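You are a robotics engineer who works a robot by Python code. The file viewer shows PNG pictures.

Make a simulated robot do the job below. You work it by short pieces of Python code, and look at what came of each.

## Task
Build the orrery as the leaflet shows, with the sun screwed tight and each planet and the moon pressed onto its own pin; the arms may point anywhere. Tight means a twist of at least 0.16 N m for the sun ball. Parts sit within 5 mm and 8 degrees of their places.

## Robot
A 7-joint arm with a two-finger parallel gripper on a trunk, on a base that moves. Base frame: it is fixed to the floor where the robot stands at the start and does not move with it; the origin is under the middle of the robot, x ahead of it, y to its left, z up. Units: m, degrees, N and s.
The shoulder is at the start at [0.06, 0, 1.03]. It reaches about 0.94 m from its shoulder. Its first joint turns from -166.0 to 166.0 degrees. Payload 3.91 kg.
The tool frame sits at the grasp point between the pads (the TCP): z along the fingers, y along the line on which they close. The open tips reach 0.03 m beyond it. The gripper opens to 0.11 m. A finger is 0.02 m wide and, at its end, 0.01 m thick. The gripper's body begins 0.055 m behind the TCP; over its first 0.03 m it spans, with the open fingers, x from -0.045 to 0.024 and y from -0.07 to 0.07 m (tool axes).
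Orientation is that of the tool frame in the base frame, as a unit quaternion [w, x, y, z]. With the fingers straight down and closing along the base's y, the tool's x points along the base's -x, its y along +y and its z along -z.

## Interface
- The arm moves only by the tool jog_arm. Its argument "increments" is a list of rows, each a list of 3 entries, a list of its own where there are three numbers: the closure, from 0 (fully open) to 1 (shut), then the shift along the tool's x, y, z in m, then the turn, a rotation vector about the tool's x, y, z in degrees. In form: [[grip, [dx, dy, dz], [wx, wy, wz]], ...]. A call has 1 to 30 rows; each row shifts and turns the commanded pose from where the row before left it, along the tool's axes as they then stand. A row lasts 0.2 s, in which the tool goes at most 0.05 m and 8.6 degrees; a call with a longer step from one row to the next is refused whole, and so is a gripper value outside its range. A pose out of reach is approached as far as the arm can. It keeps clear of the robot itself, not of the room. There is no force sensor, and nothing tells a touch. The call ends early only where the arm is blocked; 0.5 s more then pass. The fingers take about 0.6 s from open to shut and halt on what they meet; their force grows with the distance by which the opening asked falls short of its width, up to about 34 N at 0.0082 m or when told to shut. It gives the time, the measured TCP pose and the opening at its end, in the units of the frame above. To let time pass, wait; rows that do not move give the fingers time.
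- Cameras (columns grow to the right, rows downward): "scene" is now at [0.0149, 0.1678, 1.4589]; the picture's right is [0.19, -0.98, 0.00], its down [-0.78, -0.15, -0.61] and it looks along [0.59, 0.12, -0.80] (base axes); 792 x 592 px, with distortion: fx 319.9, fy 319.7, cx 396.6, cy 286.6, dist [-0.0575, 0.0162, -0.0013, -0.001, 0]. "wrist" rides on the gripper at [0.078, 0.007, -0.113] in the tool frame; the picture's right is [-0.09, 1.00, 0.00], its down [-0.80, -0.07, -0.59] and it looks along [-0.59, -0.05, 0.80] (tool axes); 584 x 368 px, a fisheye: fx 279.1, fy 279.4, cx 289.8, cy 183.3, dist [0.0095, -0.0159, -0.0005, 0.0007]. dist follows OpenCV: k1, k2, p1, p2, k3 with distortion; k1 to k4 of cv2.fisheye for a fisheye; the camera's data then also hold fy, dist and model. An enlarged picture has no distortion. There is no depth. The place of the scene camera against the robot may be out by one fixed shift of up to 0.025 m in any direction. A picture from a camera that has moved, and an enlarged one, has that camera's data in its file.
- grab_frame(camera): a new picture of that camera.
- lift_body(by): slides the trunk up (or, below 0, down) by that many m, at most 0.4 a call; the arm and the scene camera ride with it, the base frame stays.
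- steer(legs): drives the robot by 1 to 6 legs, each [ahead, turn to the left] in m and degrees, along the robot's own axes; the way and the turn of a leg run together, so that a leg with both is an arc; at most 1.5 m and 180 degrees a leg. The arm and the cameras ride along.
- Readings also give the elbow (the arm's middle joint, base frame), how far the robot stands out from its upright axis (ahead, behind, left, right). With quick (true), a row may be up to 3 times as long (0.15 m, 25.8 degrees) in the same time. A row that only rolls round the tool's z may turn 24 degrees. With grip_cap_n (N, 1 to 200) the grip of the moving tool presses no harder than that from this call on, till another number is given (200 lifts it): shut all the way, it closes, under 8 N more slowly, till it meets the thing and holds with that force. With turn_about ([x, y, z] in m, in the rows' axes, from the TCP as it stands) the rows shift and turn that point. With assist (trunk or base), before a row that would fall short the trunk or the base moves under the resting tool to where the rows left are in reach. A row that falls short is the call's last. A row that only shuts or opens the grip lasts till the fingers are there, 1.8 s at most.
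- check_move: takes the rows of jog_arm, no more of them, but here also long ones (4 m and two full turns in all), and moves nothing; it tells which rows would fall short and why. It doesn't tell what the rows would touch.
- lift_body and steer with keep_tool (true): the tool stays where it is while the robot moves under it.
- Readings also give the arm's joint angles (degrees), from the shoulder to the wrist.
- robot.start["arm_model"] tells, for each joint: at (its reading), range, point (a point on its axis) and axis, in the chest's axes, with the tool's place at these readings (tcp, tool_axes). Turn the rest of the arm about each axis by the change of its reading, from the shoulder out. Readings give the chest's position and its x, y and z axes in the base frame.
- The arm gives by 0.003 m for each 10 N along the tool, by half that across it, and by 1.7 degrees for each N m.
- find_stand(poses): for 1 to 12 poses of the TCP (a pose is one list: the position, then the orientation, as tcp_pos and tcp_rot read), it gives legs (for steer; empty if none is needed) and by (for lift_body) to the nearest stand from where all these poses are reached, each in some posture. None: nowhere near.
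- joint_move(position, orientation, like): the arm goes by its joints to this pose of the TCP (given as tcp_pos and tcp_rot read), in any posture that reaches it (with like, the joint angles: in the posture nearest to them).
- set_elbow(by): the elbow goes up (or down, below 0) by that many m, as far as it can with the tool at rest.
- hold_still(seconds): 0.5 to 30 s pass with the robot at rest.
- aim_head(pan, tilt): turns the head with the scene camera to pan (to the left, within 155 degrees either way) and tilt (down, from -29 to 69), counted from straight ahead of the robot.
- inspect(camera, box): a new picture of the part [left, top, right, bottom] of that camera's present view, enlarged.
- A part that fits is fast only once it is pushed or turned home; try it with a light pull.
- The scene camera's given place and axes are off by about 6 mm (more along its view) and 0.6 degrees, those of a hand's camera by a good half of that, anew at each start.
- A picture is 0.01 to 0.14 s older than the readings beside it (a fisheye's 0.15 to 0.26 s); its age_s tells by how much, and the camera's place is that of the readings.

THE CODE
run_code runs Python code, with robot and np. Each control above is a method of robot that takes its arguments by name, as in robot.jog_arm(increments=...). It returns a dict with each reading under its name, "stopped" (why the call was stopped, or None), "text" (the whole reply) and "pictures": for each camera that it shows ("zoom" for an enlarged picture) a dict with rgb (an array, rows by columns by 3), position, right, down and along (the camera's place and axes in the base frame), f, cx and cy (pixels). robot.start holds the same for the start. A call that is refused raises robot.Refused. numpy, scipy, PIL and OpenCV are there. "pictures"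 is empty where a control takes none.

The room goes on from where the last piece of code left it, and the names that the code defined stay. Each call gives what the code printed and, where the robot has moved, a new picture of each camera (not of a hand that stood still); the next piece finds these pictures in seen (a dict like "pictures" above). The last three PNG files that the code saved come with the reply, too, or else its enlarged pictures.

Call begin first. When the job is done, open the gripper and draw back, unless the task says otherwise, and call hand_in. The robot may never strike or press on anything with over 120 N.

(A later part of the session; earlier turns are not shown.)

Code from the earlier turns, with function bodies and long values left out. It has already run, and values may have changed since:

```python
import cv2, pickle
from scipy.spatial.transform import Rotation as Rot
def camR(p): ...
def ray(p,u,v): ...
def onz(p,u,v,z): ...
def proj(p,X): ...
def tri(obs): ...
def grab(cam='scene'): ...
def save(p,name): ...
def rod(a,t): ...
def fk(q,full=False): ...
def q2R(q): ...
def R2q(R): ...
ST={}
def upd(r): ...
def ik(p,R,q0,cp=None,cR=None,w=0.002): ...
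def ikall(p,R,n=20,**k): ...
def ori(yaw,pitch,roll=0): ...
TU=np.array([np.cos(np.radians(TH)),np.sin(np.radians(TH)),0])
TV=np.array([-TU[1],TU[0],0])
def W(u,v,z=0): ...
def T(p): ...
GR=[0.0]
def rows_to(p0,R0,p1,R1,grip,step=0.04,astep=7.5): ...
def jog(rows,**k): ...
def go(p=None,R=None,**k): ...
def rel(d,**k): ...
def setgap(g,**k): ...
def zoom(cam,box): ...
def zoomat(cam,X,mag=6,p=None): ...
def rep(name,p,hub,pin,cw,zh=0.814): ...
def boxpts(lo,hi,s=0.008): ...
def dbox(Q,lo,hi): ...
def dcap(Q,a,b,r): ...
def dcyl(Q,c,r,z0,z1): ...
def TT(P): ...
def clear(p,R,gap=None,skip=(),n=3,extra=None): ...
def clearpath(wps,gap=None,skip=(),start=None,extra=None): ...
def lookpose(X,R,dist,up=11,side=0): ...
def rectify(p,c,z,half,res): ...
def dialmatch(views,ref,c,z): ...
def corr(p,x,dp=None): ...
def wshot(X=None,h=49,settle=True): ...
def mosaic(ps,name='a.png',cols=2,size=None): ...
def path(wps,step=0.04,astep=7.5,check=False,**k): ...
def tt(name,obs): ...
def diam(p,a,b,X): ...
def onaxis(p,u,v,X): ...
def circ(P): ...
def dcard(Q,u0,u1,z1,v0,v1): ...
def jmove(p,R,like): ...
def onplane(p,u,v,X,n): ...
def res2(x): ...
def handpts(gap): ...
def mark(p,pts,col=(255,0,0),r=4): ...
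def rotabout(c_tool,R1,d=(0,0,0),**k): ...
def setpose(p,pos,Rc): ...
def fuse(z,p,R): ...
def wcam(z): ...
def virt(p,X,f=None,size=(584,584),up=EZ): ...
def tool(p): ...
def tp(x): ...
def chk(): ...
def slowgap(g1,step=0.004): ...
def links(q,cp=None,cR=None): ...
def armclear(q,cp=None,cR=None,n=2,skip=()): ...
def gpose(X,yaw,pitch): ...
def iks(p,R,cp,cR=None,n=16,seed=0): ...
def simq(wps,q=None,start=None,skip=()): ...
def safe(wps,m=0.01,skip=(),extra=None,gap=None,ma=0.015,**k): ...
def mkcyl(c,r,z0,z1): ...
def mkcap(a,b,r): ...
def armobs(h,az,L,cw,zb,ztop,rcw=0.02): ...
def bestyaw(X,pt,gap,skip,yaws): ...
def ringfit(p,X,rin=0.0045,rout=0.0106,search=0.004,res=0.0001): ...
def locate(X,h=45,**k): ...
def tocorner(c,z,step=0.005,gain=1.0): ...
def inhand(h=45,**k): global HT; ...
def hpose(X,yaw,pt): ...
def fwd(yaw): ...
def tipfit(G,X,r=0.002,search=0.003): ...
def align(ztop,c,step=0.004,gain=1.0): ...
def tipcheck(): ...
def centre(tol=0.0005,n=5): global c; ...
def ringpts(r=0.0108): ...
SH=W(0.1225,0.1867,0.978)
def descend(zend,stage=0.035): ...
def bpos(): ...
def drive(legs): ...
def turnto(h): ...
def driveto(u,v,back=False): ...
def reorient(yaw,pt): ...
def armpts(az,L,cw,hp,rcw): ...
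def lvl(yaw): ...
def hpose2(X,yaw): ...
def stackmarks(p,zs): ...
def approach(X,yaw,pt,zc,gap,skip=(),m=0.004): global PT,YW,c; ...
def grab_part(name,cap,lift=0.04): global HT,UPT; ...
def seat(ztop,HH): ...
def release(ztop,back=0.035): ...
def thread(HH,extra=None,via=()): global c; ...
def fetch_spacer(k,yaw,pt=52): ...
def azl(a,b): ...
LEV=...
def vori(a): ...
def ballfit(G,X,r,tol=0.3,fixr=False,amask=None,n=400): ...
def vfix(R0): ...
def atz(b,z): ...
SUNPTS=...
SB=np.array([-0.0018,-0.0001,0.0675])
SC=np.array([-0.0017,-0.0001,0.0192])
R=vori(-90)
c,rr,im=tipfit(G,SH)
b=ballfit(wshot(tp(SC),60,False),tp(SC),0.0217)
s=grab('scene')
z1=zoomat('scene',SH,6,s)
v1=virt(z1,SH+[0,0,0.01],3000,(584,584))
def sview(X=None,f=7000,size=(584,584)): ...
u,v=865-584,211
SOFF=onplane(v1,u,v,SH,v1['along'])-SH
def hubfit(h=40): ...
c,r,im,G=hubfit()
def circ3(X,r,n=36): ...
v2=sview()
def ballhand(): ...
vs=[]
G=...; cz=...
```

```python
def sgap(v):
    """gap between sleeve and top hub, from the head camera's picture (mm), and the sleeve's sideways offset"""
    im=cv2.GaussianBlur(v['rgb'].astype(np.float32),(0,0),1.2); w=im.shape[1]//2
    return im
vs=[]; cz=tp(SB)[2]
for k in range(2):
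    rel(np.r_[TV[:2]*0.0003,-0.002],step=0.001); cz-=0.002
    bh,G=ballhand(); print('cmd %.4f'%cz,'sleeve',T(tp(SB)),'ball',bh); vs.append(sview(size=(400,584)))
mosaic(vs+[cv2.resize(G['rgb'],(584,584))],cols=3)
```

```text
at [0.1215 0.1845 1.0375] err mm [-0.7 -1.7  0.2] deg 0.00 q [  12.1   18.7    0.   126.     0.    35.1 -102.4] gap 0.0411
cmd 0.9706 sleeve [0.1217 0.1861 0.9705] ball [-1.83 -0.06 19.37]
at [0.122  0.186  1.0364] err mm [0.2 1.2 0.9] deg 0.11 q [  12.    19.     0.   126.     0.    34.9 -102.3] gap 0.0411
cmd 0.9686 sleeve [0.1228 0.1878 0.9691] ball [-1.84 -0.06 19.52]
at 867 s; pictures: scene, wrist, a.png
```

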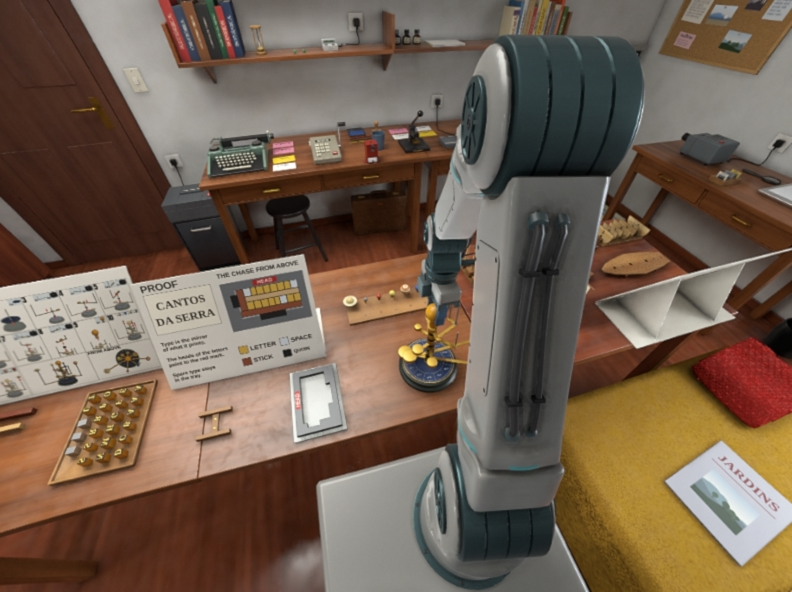

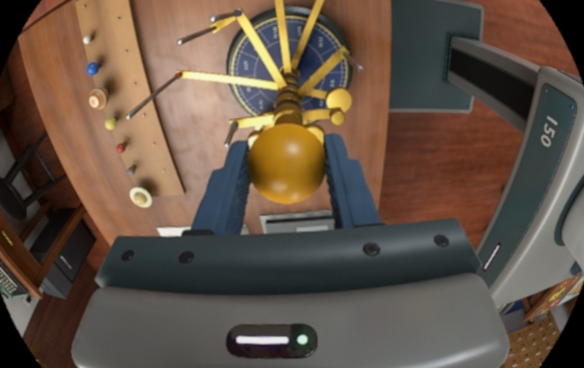

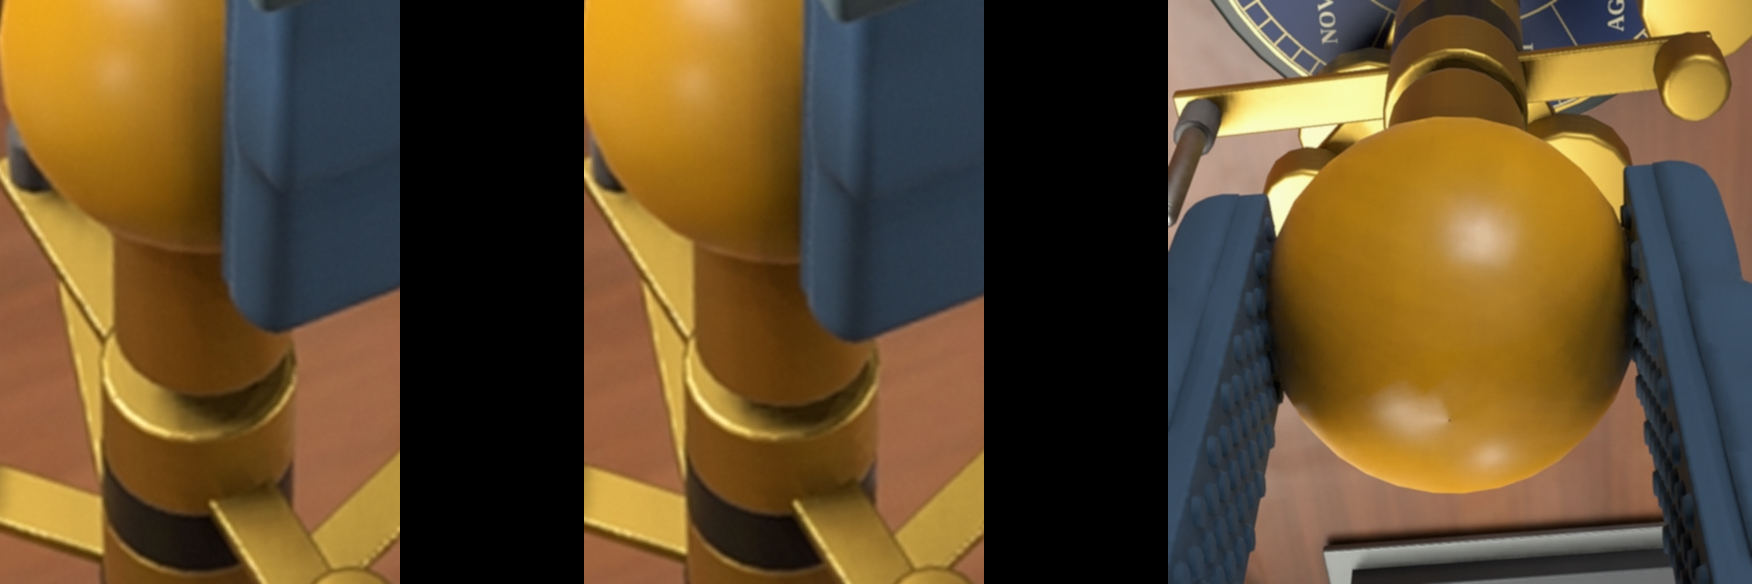

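```python
vs=[]
for k in range(2):
    rel([0,0,-0.0015],step=0.001); cz-=0.0015
    bh,G=ballhand(); print('cmd %.4f'%cz,'sleeve',T(tp(SB)),'ball',bh); vs.append(sview(size=(400,584)))
mosaic(vs,cols=2)
```

```text
at [0.122  0.186  1.0364] err mm [0.  0.  1.5] deg 0.00 q [  12.    19.1    0.   125.9    0.    34.9 -102.3] gap 0.0411
cmd 0.9671 sleeve [0.1227 0.1878 0.9691] ball [-1.82 -0.03 19.43]
at [0.122  0.186  1.0364] err mm [0.  0.  1.5] deg 0.00 q [  12.    19.1    0.   125.9    0.    34.9 -102.3] gap 0.0411
cmd 0.9656 sleeve [0.1227 0.1878 0.9691] ball [-1.83 -0.04 19.45]
at 869 s; pictures: scene, wrist, a.png
```

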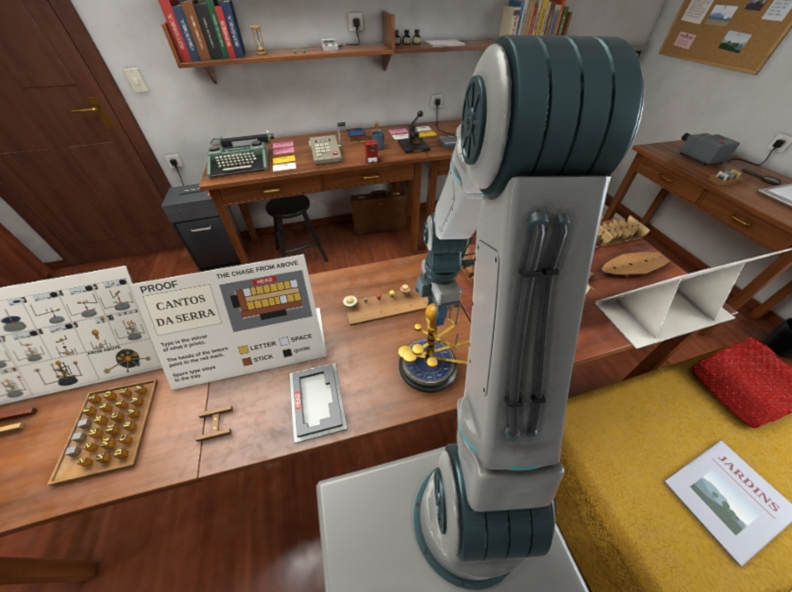

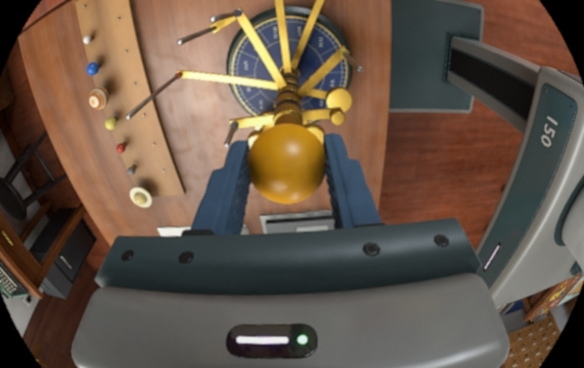

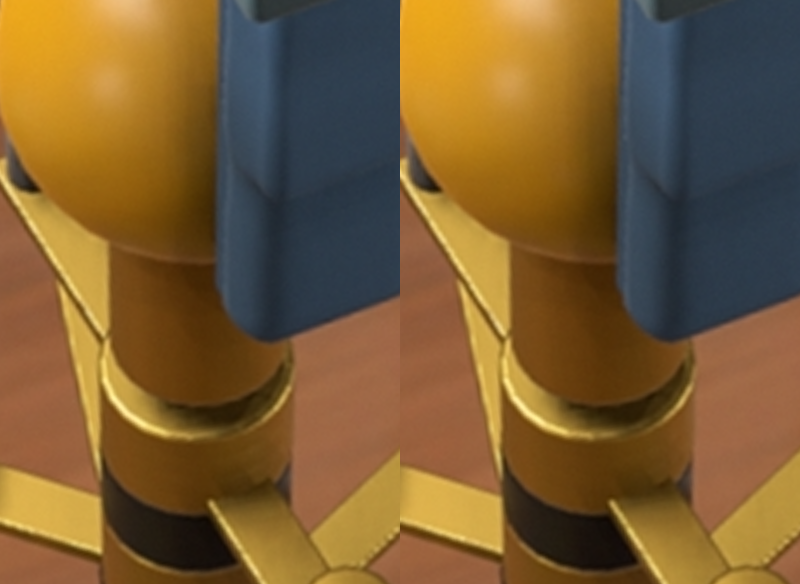

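```python
jog([[1.0,[0,0,-0.001],[0,0,0]]],grip_cap_n=14)
def turn(deg,dz=0.0,step=8,ab=None):
    n=int(np.ceil(abs(deg)/step)); ab=[float(SC[0]),float(SC[1]),0.0] if ab is None else ab
    r=jog([[GR[0],[0,0,dz/n],[0,0,deg/n]]]*n,turn_about=ab); print('q',ST['q'],'gap',ST['gap'],'tcp',T(ST['p'])); return r
vs=[]
for k in range(2):
    turn(60,0.0002)
    bh,G=ballhand(); print('sleeve',T(tp(SB)),'ball',bh); vs.append(sview(size=(584,584))); vs.append(G)
mosaic(vs,cols=2,size=(500,500))
```

```text
q [  0.7  19.3 -12.8 126.2   7.2  35.  -49.4] gap 0.0415 tcp [0.1207 0.1868 1.0358]
sleeve [0.1228 0.1872 0.9688] ball [-2.  -0.1 19.8]
q [-11.2  20.7 -26.1 126.3  15.1  35.8   4. ] gap 0.0415 tcp [0.1215 0.1878 1.0351]
sleeve [0.1228 0.1868 0.9683] ball [-1.88  0.01 19.35]
at 874 s; pictures: scene, wrist, a.png
```

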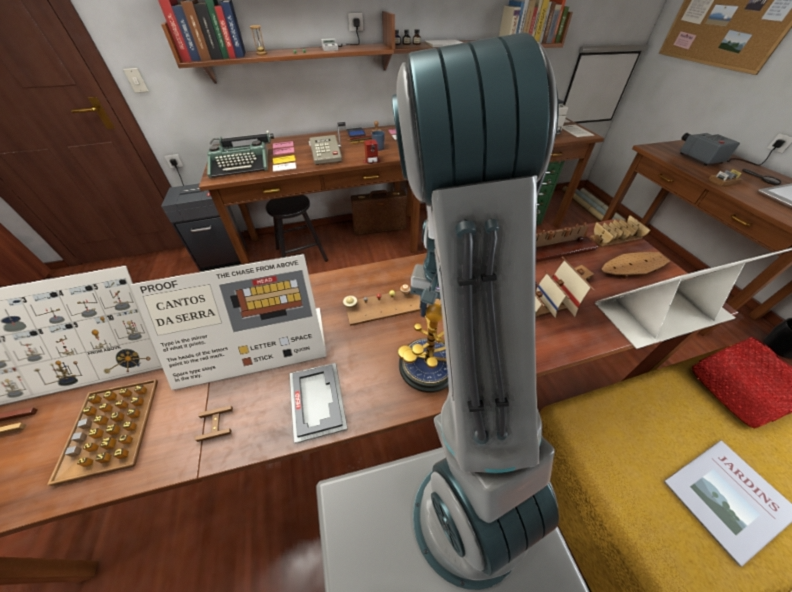

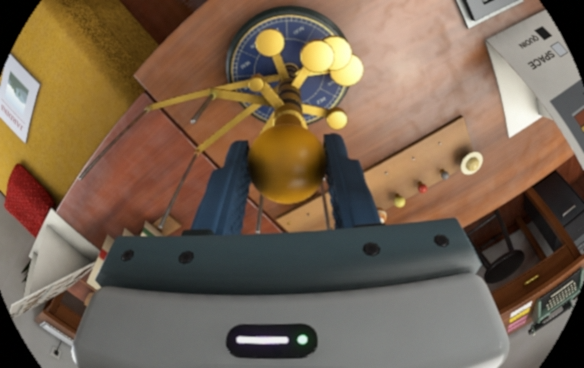

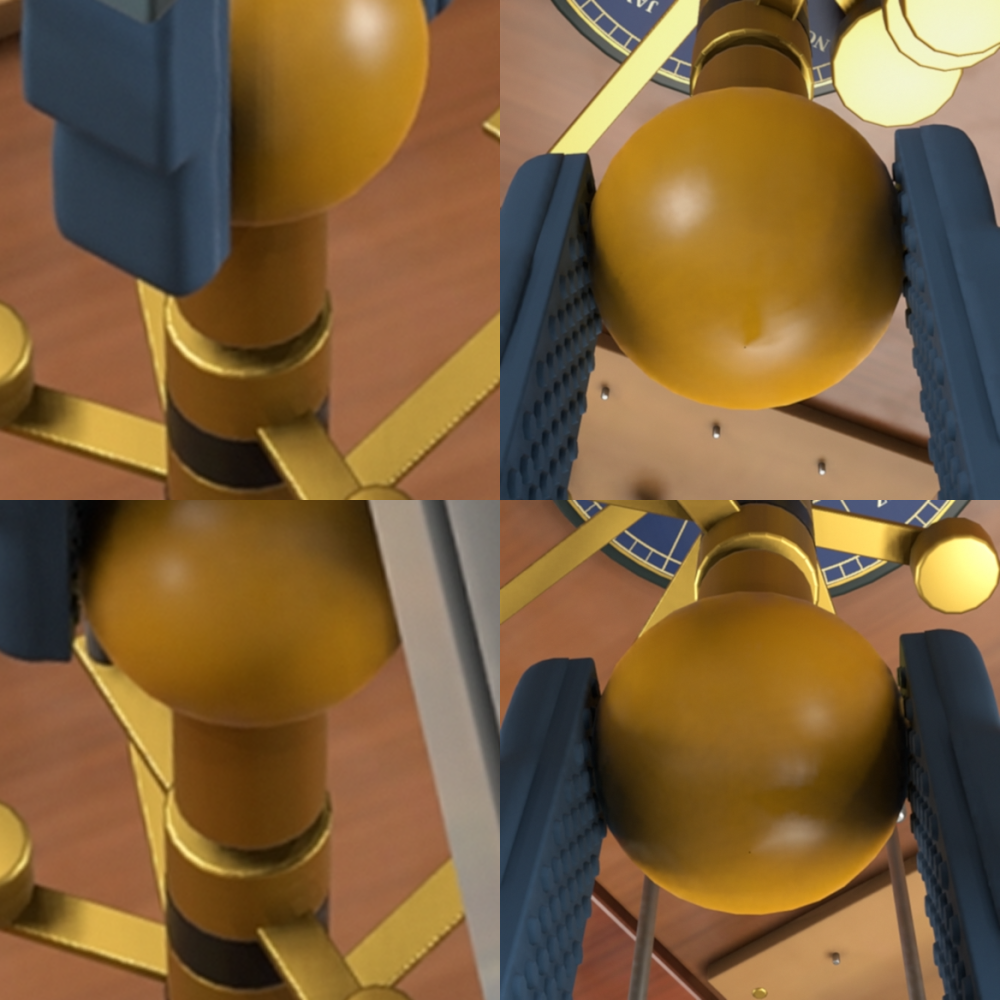

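```python
vs=[]
for k in range(2):
    turn(75,0.0002)
    bh,G=ballhand(); print('sleeve',T(tp(SB)),'ball',bh,armclear(ST['q'],n=1),T(ST['elbow'])); vs.append(G)
mosaic(vs,cols=2)
```

```text
q [-26.6  25.4 -44.6 125.9  28.3  38.9  66.8] gap 0.0415 tcp [0.1226 0.1884 1.0346]
sleeve [0.1222 0.1866 0.9678] ball [-1.78 -0.09 19.22] [(0.195, 'fore', 'aMerc')] [-0.0812  0.3273  1.4925]
q [-39.3  34.4 -62.5 125.8  44.2  45.9 127.3] gap 0.0415 tcp [0.1248 0.1848 1.036 ]
sleeve [0.1234 0.186  0.9677] ball [-1.7  -0.03 19.12] [(0.194, 'fore', 'aMerc')] [-0.0599  0.3877  1.4665]
at 880 s; pictures: scene, wrist, a.png
```

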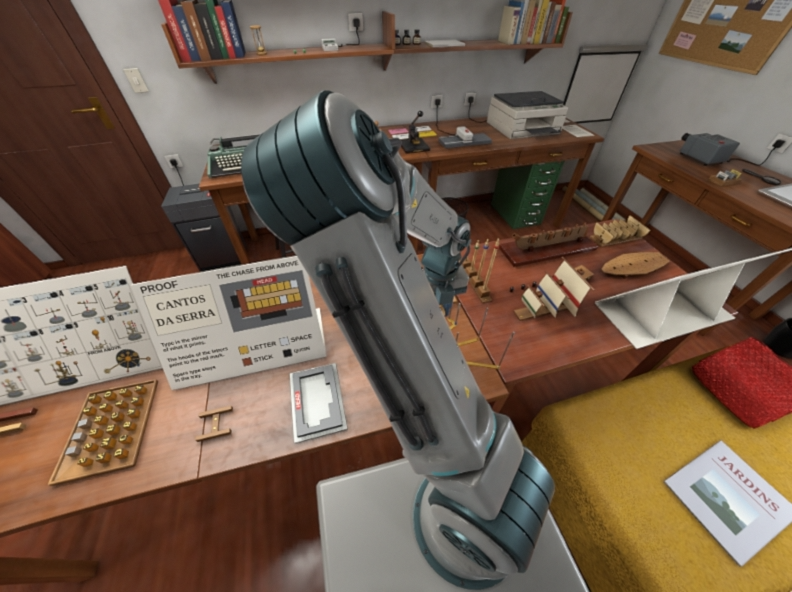

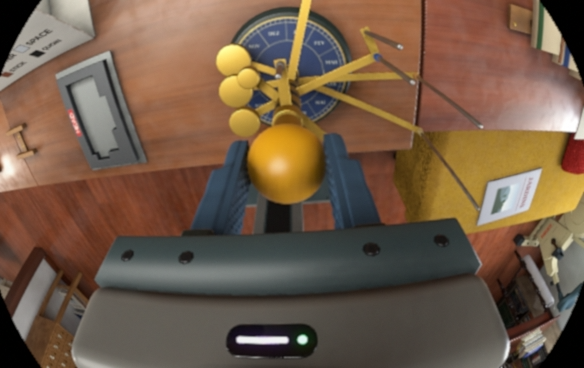

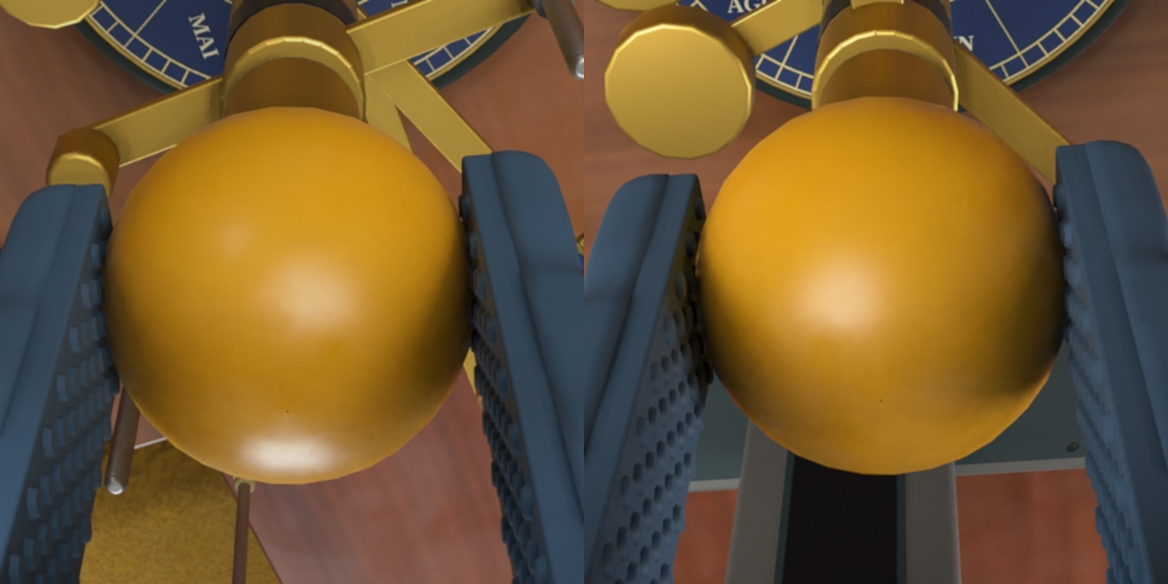

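```python
setgap(0.056); 
def ballpos():
    G=wshot(SUNC,60); b=ballfit(G,SUNC,0.0217); return b['X'],(ST['fR'].T@(b['X']-ST['fp'])*1000).round(2),G
SUNC=tp(SC); X,bt,G1=ballpos(); print('open',T(X),bt)
jog([[GR[0],[bt[0]/1000*0.9,bt[1]/1000*0.9,(bt[2]-18.5)/1000],[0,0,0]]])
for k in range(3):
    turn(-90,0,step=15,ab=[0,0,0]); X,bt,G=ballpos(); print(T(X),bt)
mosaic([G1,sview()],cols=2)
```

```text
gap 0.0563
open [0.1218 0.1873 1.0159] [-1.84 -0.02 18.14]
q [-22.6  24.  -40.  126.3  25.6  37.4  53.8] gap 0.0563 tcp [0.1226 0.1873 1.0335]
[0.1226 0.1865 1.0164] [-0.29 -0.04 18.2 ]
q [ -5.4  20.3 -19.5 126.   11.3  35.4 -22.8] gap 0.0563 tcp [0.1228 0.186  1.0344]
[0.1228 0.1871 1.016 ] [-0.99 -0.36 18.71]
q [  13.7   19.2    2.3  126.    -1.6   34.7 -100.6] gap 0.0563 tcp [0.1231 0.1863 1.0343]
[0.1226 0.1872 1.0157] [-0.54  0.04 19.06]
at 887 s; pictures: scene, wrist, a.png
```

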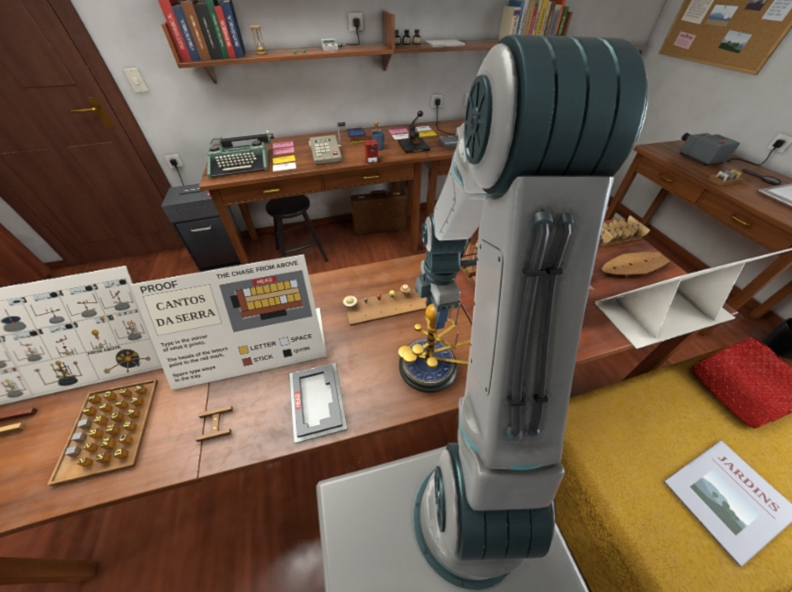

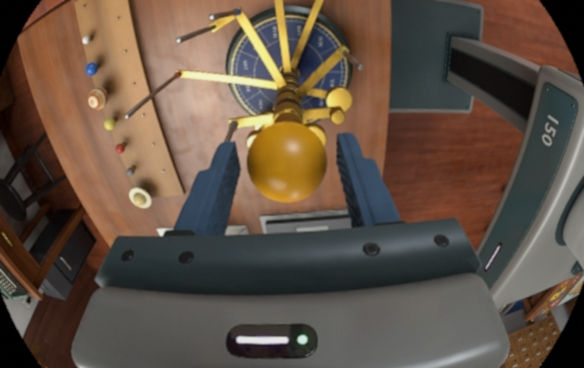

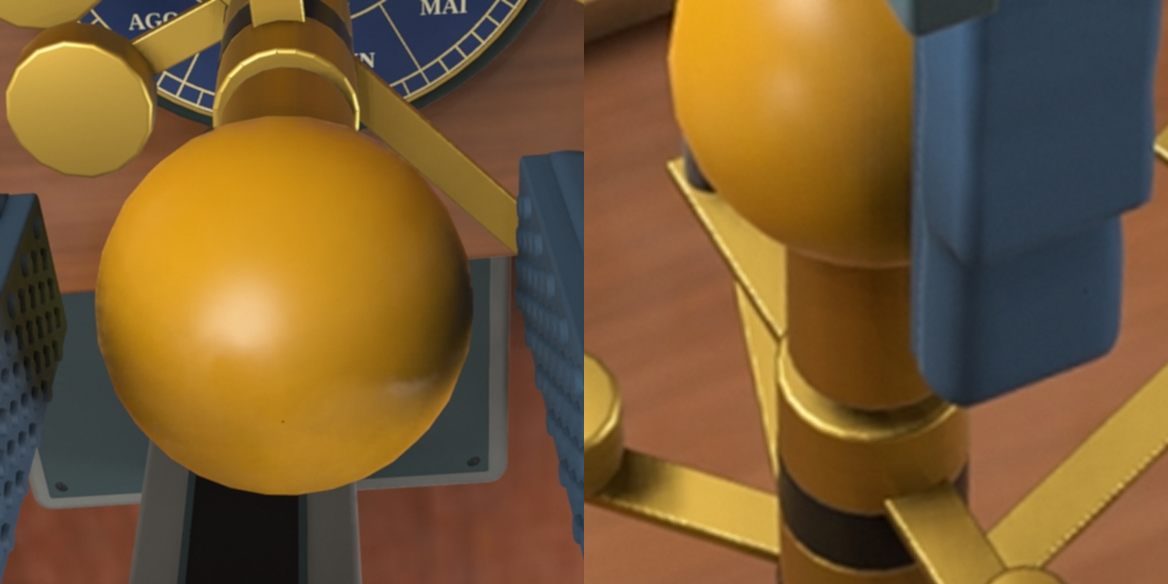

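```python
def sgap(v=None):
    v=sview() if v is None else v
    im=cv2.GaussianBlur(v['rgb'].astype(np.float32),(0,0),1.3)
    pr=im[:,280:302].mean(1); lum=pr@[0.5,0.4,0.1]; g=np.gradient(lum)
    def pk(a,b,sg):
        k=a+np.argmax(sg*g[a:b]); y0,y1,y2=sg*g[k-1:k+2]; return k+0.5*(y0-y2)/(y0-2*y1+y2)
    return pk(395,431,-1),pk(432,450,-1),v
def dialpolar():
    w=wshot(settle=False); th=np.radians(np.arange(0,360,0.5)); rs=np.arange(0.03,0.058,0.001)
    P=np.r_[SH[:2],LEV[0]]+(rs[:,None,None]*(np.cos(th)[None,:,None]*TU+np.sin(th)[None,:,None]*TV))
    uv=proj(w,P.reshape(-1,3)).reshape(len(rs),len(th),2).astype(np.float32)
    return w,uv
def topview(h=80):
    X=np.r_[SH[:2],LEV[0]]; G=wshot(X,h,False); return rectify(G,X,LEV[0],0.085,0.0004)[0]
def fullscene(): 
    s=grab('scene'); X=np.r_[SH[:2],0.88]+SOFF; return virt(zoomat('scene',X,3.5,s),X,1400,(584,584))
ref=fullscene(); print(sgap()[:2])
def stroke(parts,cap,dz=True):
    global SC
    X,bt,G=ballpos(); slowgap(0.048); setgap(0.0,grip_cap_n=cap); X,bt,G=ballpos(); print('held',T(X),bt); out=[]
    for d in parts:
        turn(d,d/360*0.001*dz,step=10,ab=[float(np.clip(bt[0]/1000+0.0002,-.002,.002)),0,0]); X,b2,G=ballpos(); print('   ',T(X),b2); out.append(topview())
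    return out
def swingback(deg):
    setgap(0.056); turn(-deg,0,step=18,ab=[0,0,0]); X,bt,G=ballpos(); print('back',T(X),bt)
    e=np.array([bt[0]+0.2,bt[1],bt[2]-18.5])/1000*0.7
    if np.linalg.norm(e)>0.0005: jog([[GR[0],e.tolist(),[0,0,0]]])
    a,b,v=sgap(); print('sleeve edge %.1f hub edge %.1f diff %.1f'%(a,b,b-a)); return v
t0=topview(); o=stroke([90,90,90],10); v=swingback(270)
mosaic([t0]+o+[v,fullscene()],cols=3,size=(450,450))
```

```text
(np.float64(409.6607284336236), np.float64(438.24280232530424))
gap 0.0482
gap 0.0432
held [0.1227 0.1871 1.0155] [-0.38 -0.08 19.  ]
q [ -4.7  20.2 -18.9 125.9  11.1  35.4 -22.3] gap 0.0432 tcp [0.1231 0.1867 1.0339]
    [0.1228 0.1864 1.0153] [-0.28  0.03 18.88]
q [-23.2  24.2 -40.7 126.   25.6  38.1  54.3] gap 0.0432 tcp [0.1211 0.1865 1.0348]
    [0.1212 0.1871 1.016 ] [-0.09 -0.15 18.48]
q [-39.1  33.9 -62.3 126.1  43.9  45.7 127.1] gap 0.0432 tcp [0.121  0.1865 1.0347]
    [0.1216 0.1871 1.0163] [-0.14 -0.05 18.43]
gap 0.0565
q [  13.3   19.1    1.9  125.9   -1.2   35.  -100.8] gap 0.0565 tcp [0.1235 0.1864 1.0347]
back [0.1227 0.1872 1.0151] [-0.01  0.27 19.54]
sleeve edge 413.9 hub edge 438.1 diff 24.2
at 903 s; pictures: scene, wrist, a.png
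```

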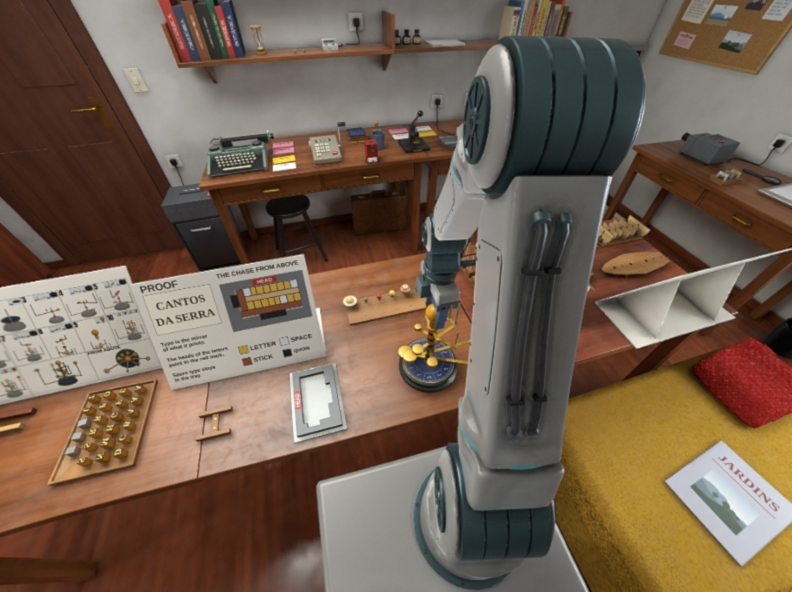

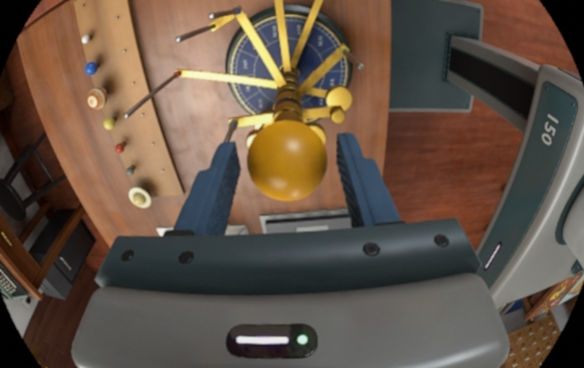

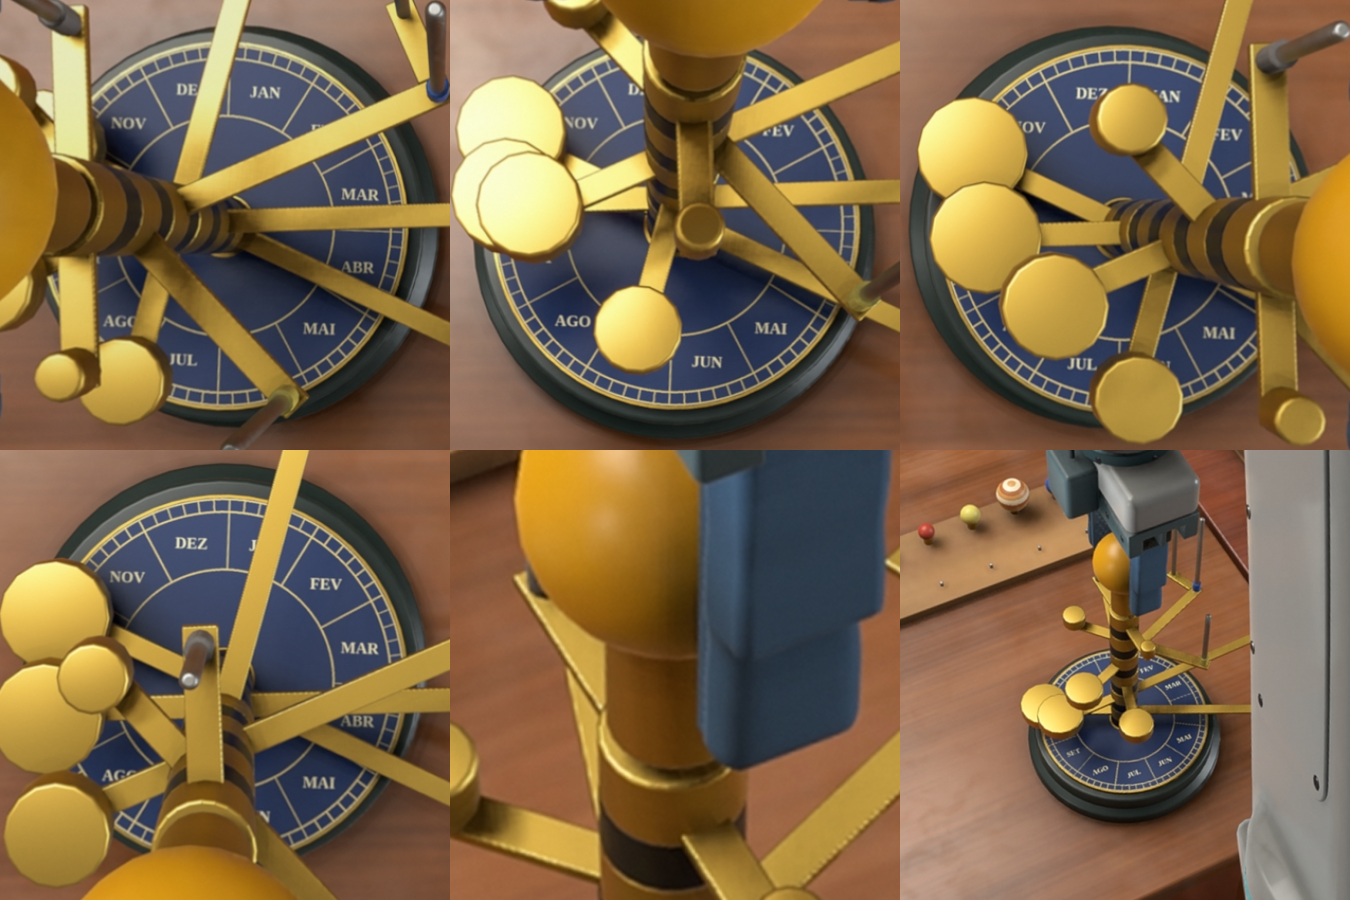

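```python
o1=stroke([135,135],10); v1=swingback(270)
o2=stroke([135,135],10); v2=swingback(270)
mosaic(o1+[v1]+o2+[v2],cols=3,size=(450,450))
```

```text
gap 0.0488
gap 0.0413
held [0.1229 0.1874 1.0154] [-0.6  -0.12 19.23]
q [-14.   21.7 -29.6 126.1  17.9  36.1  16.2] gap 0.0414 tcp [0.1223 0.1869 1.0353]
    [0.1228 0.1866 1.0157] [-0.49 -0.03 18.9 ]
q [-38.7  33.9 -61.6 125.9  43.3  45.3 127.7] gap 0.0414 tcp [0.1232 0.1873 1.034 ]
    [0.1224 0.1871 1.0156] [-0.55 -0.15 19.01]
gap 0.0562
q [  13.5   19.3    2.4  126.2   -1.8   34.4 -100.5] gap 0.0562 tcp [0.1227 0.1873 1.0325]
back [0.1229 0.1865 1.0133] [ 0.54  0.23 19.01]
sleeve edge 418.0 hub edge 439.3 diff 21.4
gap 0.0502
gap 0.0434
held [0.1228 0.1872 1.0144] [-0.19 -0.05 18.52]
q [-13.6  22.  -29.1 126.   17.6  36.   16.5] gap 0.0434 tcp [0.1226 0.1869 1.0325]
    [0.1225 0.1865 1.014 ] [-0.2  -0.07 18.7 ]
q [-38.8  34.1 -61.8 126.   43.5  45.6 127.8] gap 0.0434 tcp [0.1224 0.1871 1.0329]
    [0.1219 0.1872 1.0145] [-0.02 -0.07 19.08]
gap 0.0563
q [  14.7   19.4    3.4  126.2   -2.1   34.3 -100.5] gap 0.0563 tcp [0.1222 0.1871 1.0334]
back [0.1223 0.1875 1.0136] [-0.28 -0.33 20.06]
sleeve edge 421.0 hub edge 438.3 diff 17.3
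at 933 s; pictures: scene, wrist, a.png
```

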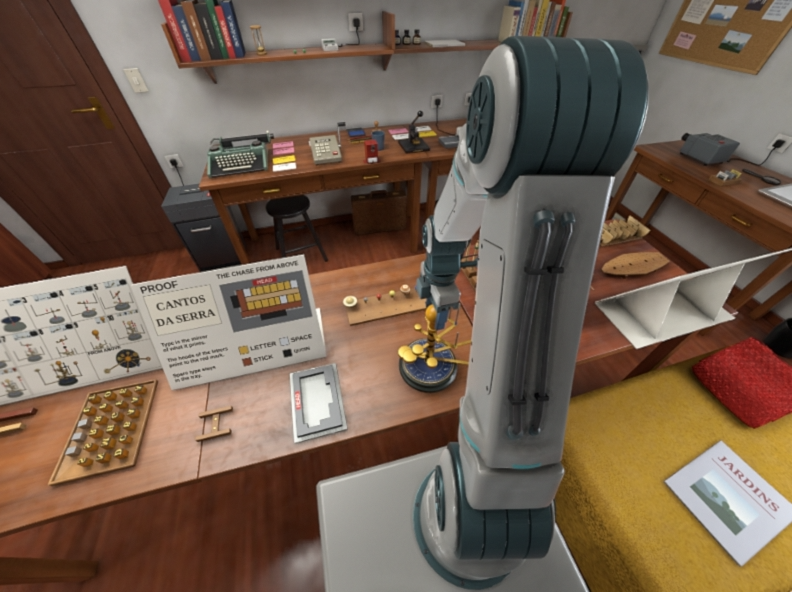

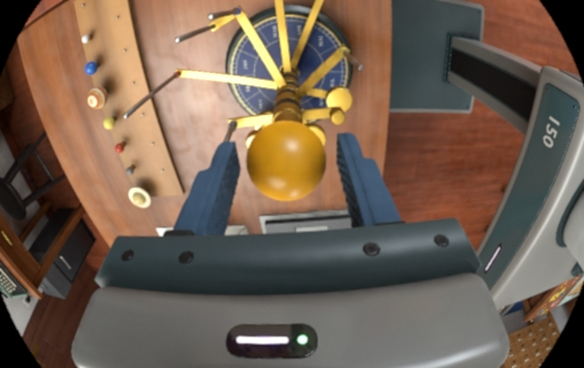

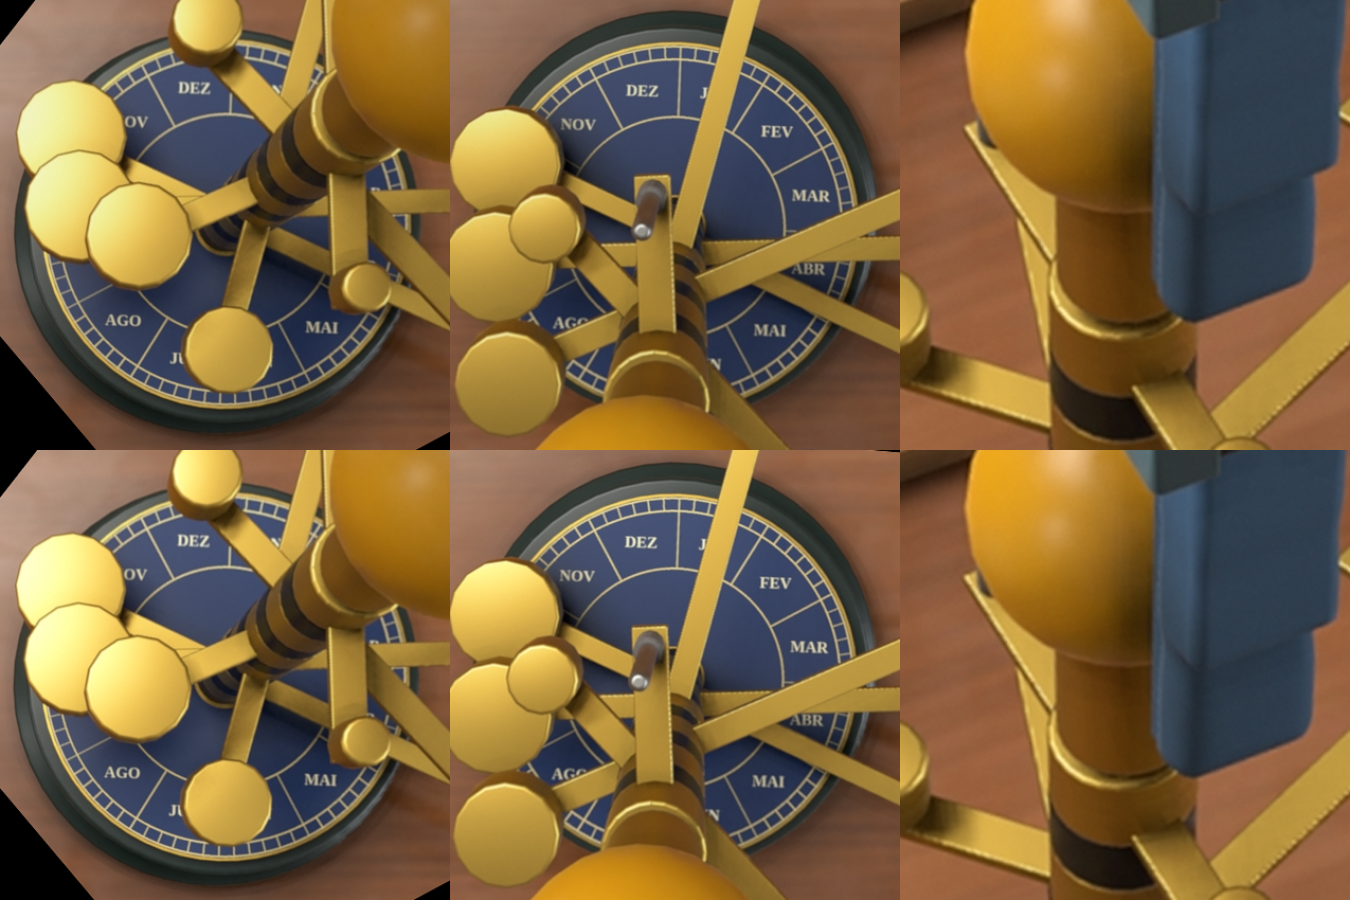

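```python
def dialang(im):
    n=im.shape[0]; c_=(n-1)/2; th=np.arange(0,360,0.25); rs=np.arange(0.044,0.060,0.0005)/0.0004
    xs=(c_+np.outer(rs,np.sin(np.radians(th)))).astype(np.float32); ys=(c_-np.outer(rs,np.cos(np.radians(th)))).astype(np.float32)
    P=cv2.remap(im,xs,ys,cv2.INTER_LINEAR).astype(np.float32)
    from scipy.ndimage import median_filter
    M=np.stack([median_filter(P[...,k],size=(1,25),mode='wrap') for k in range(3)],-1); blue=(M[...,2]>M[...,0]+8)
    wv=np.clip((P-M).mean(2),0,60)*blue; sc=np.percentile(wv,30,axis=0).reshape(12,-1).sum(0); k=sc.argmax()
    w_=sc[(k+np.arange(-5,6))%120]; return round(float((k+(w_*np.arange(-5,6)).sum()/w_.sum())*0.25+15)%30-15,2)
print([dialang(i) for i in [t0]+o+o1+o2])
def stroke2(n,d,cap,dz=True,lim=2.0):
    X,bt,G=ballpos(); slowgap(0.048); setgap(0.0,grip_cap_n=cap); X,bt,G=ballpos(); print('held',T(X),bt); out=[]; tot=0
    a0=dialang(topview())
    for i in range(n):
        turn(d,d/360*0.001*dz,step=8,ab=[float(np.clip(bt[0]/1000+0.0002,-.002,.002)),0,0]); tot+=d; X,b2,G=ballpos(); t=topview(); a=dialang(t); out.append((t,G)); print('   ',tot,T(X),b2,'dial',a,'gap',ST['gap'])
        if abs(a-a0)>lim: print('STAND TURNS'); break
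    return out,tot
o3,tot=stroke2(6,45,10); v3=swingback(tot)
mosaic([x[0] for x in o3[-2:]]+[v3],cols=3,size=(450,450))
```

```text
[2.09, 2.15, 3.66, 3.18, 1.84, 2.13, 1.92, 1.29]
gap 0.0505
gap 0.042
held [0.122  0.1866 1.0139] [ 0.07 -0.05 18.47]
q [  4.2  19.7  -8.5 126.1   4.8  34.4 -61.7] gap 0.042 tcp [0.123  0.1861 1.032 ]
    45 [0.1233 0.1861 1.0132] [-0.18 -0.1  18.92] dial 1.64 gap 0.042
q [ -4.4  20.5 -18.3 126.   10.8  35.  -22.3] gap 0.042 tcp [0.1231 0.1859 1.0319]
    90 [0.123  0.1864 1.0135] [ 0.03 -0.01 18.6 ] dial 2.06 gap 0.042
q [-12.8  21.8 -28.4 126.   17.4  36.   16.3] gap 0.042 tcp [0.123  0.1855 1.0318]
    135 [0.1225 0.1864 1.0139] [ 0.09 -0.14 18.31] dial 1.83 gap 0.042
q [-22.8  24.5 -40.3 126.1  25.9  37.5  53.7] gap 0.042 tcp [0.1228 0.1856 1.0318]
    180 [0.1222 0.1864 1.0138] [ 0.2  -0.2  18.43] dial 2.27 gap 0.042
q [-31.   28.3 -50.7 126.1  34.3  40.5  90.8] gap 0.042 tcp [0.1225 0.1869 1.0302]
    225 [0.1224 0.1872 1.0126] [ 0.16 -0.05 18.48] dial 1.22 gap 0.042
q [-38.8  34.2 -61.9 126.1  44.2  45.5 126.9] gap 0.0414 tcp [0.1223 0.187  1.0302]
    270 [0.1226 0.1873 1.0122] [ 0.11 -0.07 18.64] dial 1.77 gap 0.0414
gap 0.0565
q [  14.2   19.4    2.7  126.2   -1.5   34.2 -101.3] gap 0.0565 tcp [0.1226 0.1863 1.0317]
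back [0.1226 0.1875 1.013 ] [-0.51 -0.02 19.5 ]
sleeve edge 407.3 hub edge 438.4 diff 31.1
at 953 s; pictures: scene, wrist, a.png
```

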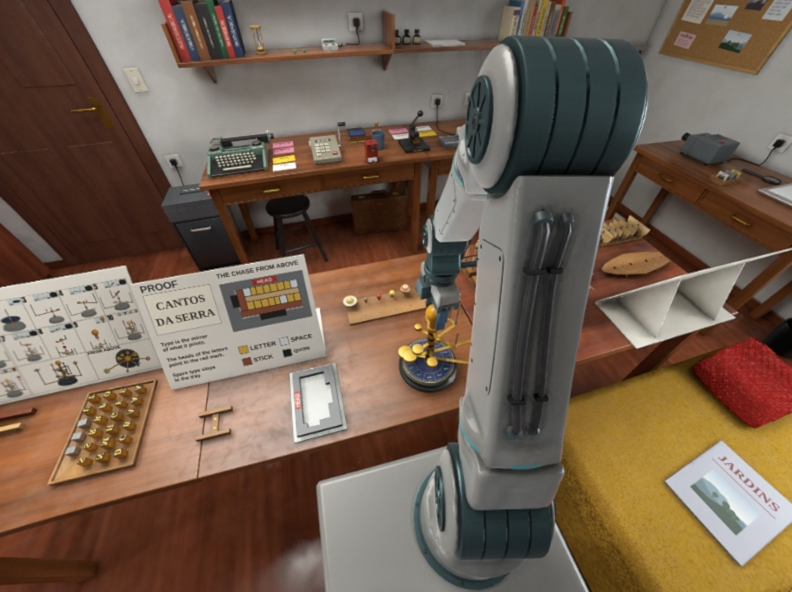

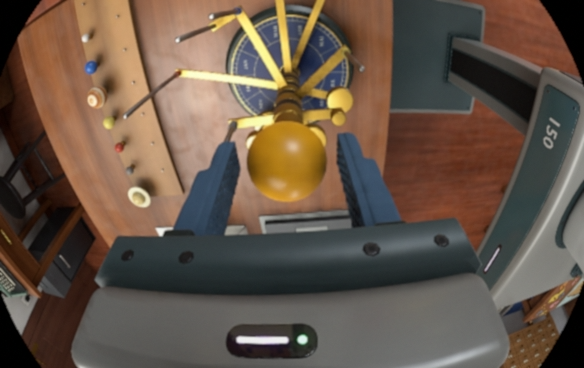

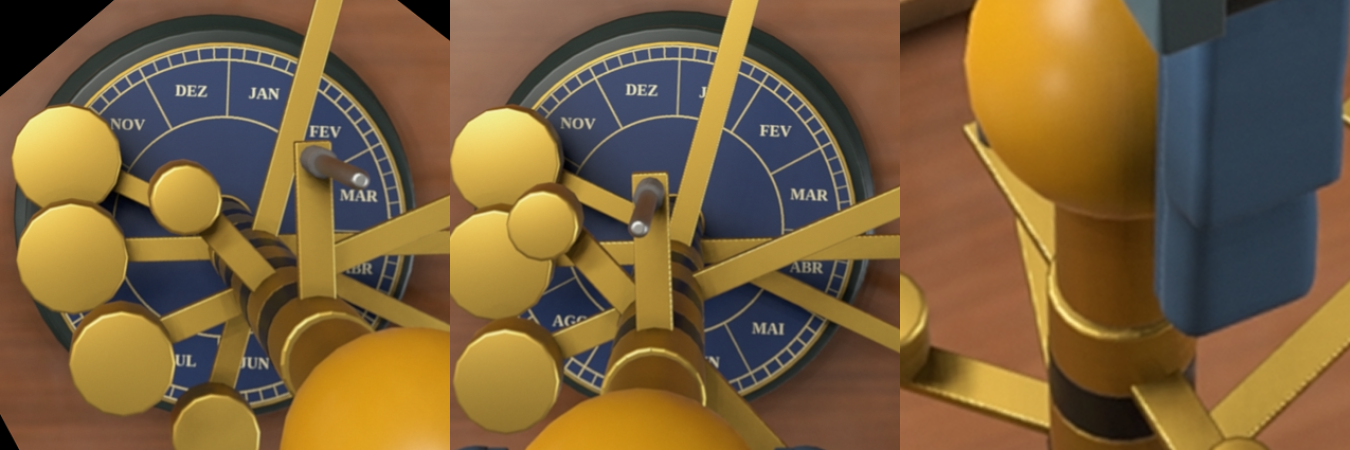

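```python
def fkroll():
    a,B=fk(ST['q']); R_=ST['cR']@B; x=R_[:,0]; return np.degrees(np.arctan2(x@TV,x@TU))
def rdroll(): x=ST['R'][:,0]; return np.degrees(np.arctan2(x@TV,x@TU))
def snap():
    upd(robot.hold_still(seconds=0.6)); return zoom('wrist',[289-61,0,289+61,122]),zoom('wrist',[288-50,112,288+50,212])
def tighten(cap,steps):
    X,bt,G=ballpos(); slowgap(0.048); setgap(0.0,grip_cap_n=cap); log=[snap()]; r0=fkroll(); rr0=rdroll(); print('start',ST['q'],ST['gap']); tot=0
    for d in steps:
        jog([[1.0,[0,0,0],[0,0,d/2]]]*2); tot+=d; log.append(snap()); print(tot,'turned (joints) %.2f lag %.2f | reading lag %.2f'%(r0-fkroll(),tot-(r0-fkroll()),tot-(rr0-rdroll())),'gap',ST['gap'],ST['q'])
    setgap(0.056); log.append(snap()); print('open: turned %.2f lag %.2f'%(r0-fkroll(),tot-(r0-fkroll())),ST['q'])
    return log
log=tighten(10,[4]*6)
mosaic([l[1] for l in log[:8]],cols=4,size=(420,420))
```

```text
gap 0.0505
gap 0.0435
start [  14.    19.5    2.6  126.4   -1.5   33.9 -101. ] 0.0435
4 turned (joints) 4.07 lag -0.07 | reading lag -0.08 gap 0.0435 [ 13.2  19.4   1.7 126.4  -1.   33.8 -97.4]
8 turned (joints) 8.23 lag -0.23 | reading lag 0.02 gap 0.0435 [ 12.4  19.5   0.8 126.3  -0.5  33.9 -93.7]
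12 turned (joints) 12.39 lag -0.39 | reading lag -0.12 gap 0.0435 [ 11.6  19.5  -0.1 126.3   0.   33.9 -90. ]
16 turned (joints) 15.87 lag 0.13 | reading lag 0.31 gap 0.0435 [ 10.9  19.5  -0.9 126.3   0.4  33.9 -86.9]
20 turned (joints) 20.22 lag -0.22 | reading lag 0.02 gap 0.0435 [ 10.1  19.6  -1.8 126.3   1.   33.9 -83.1]
24 turned (joints) 24.28 lag -0.28 | reading lag -0.12 gap 0.0435 [  9.2  19.5  -2.7 126.3   1.5  33.9 -79.4]
gap 0.0563
open: turned 24.30 lag -0.30 [  9.2  19.4  -2.7 126.4   1.4  34.  -79.3]
at 964 s; pictures: scene, wrist, a.png
```

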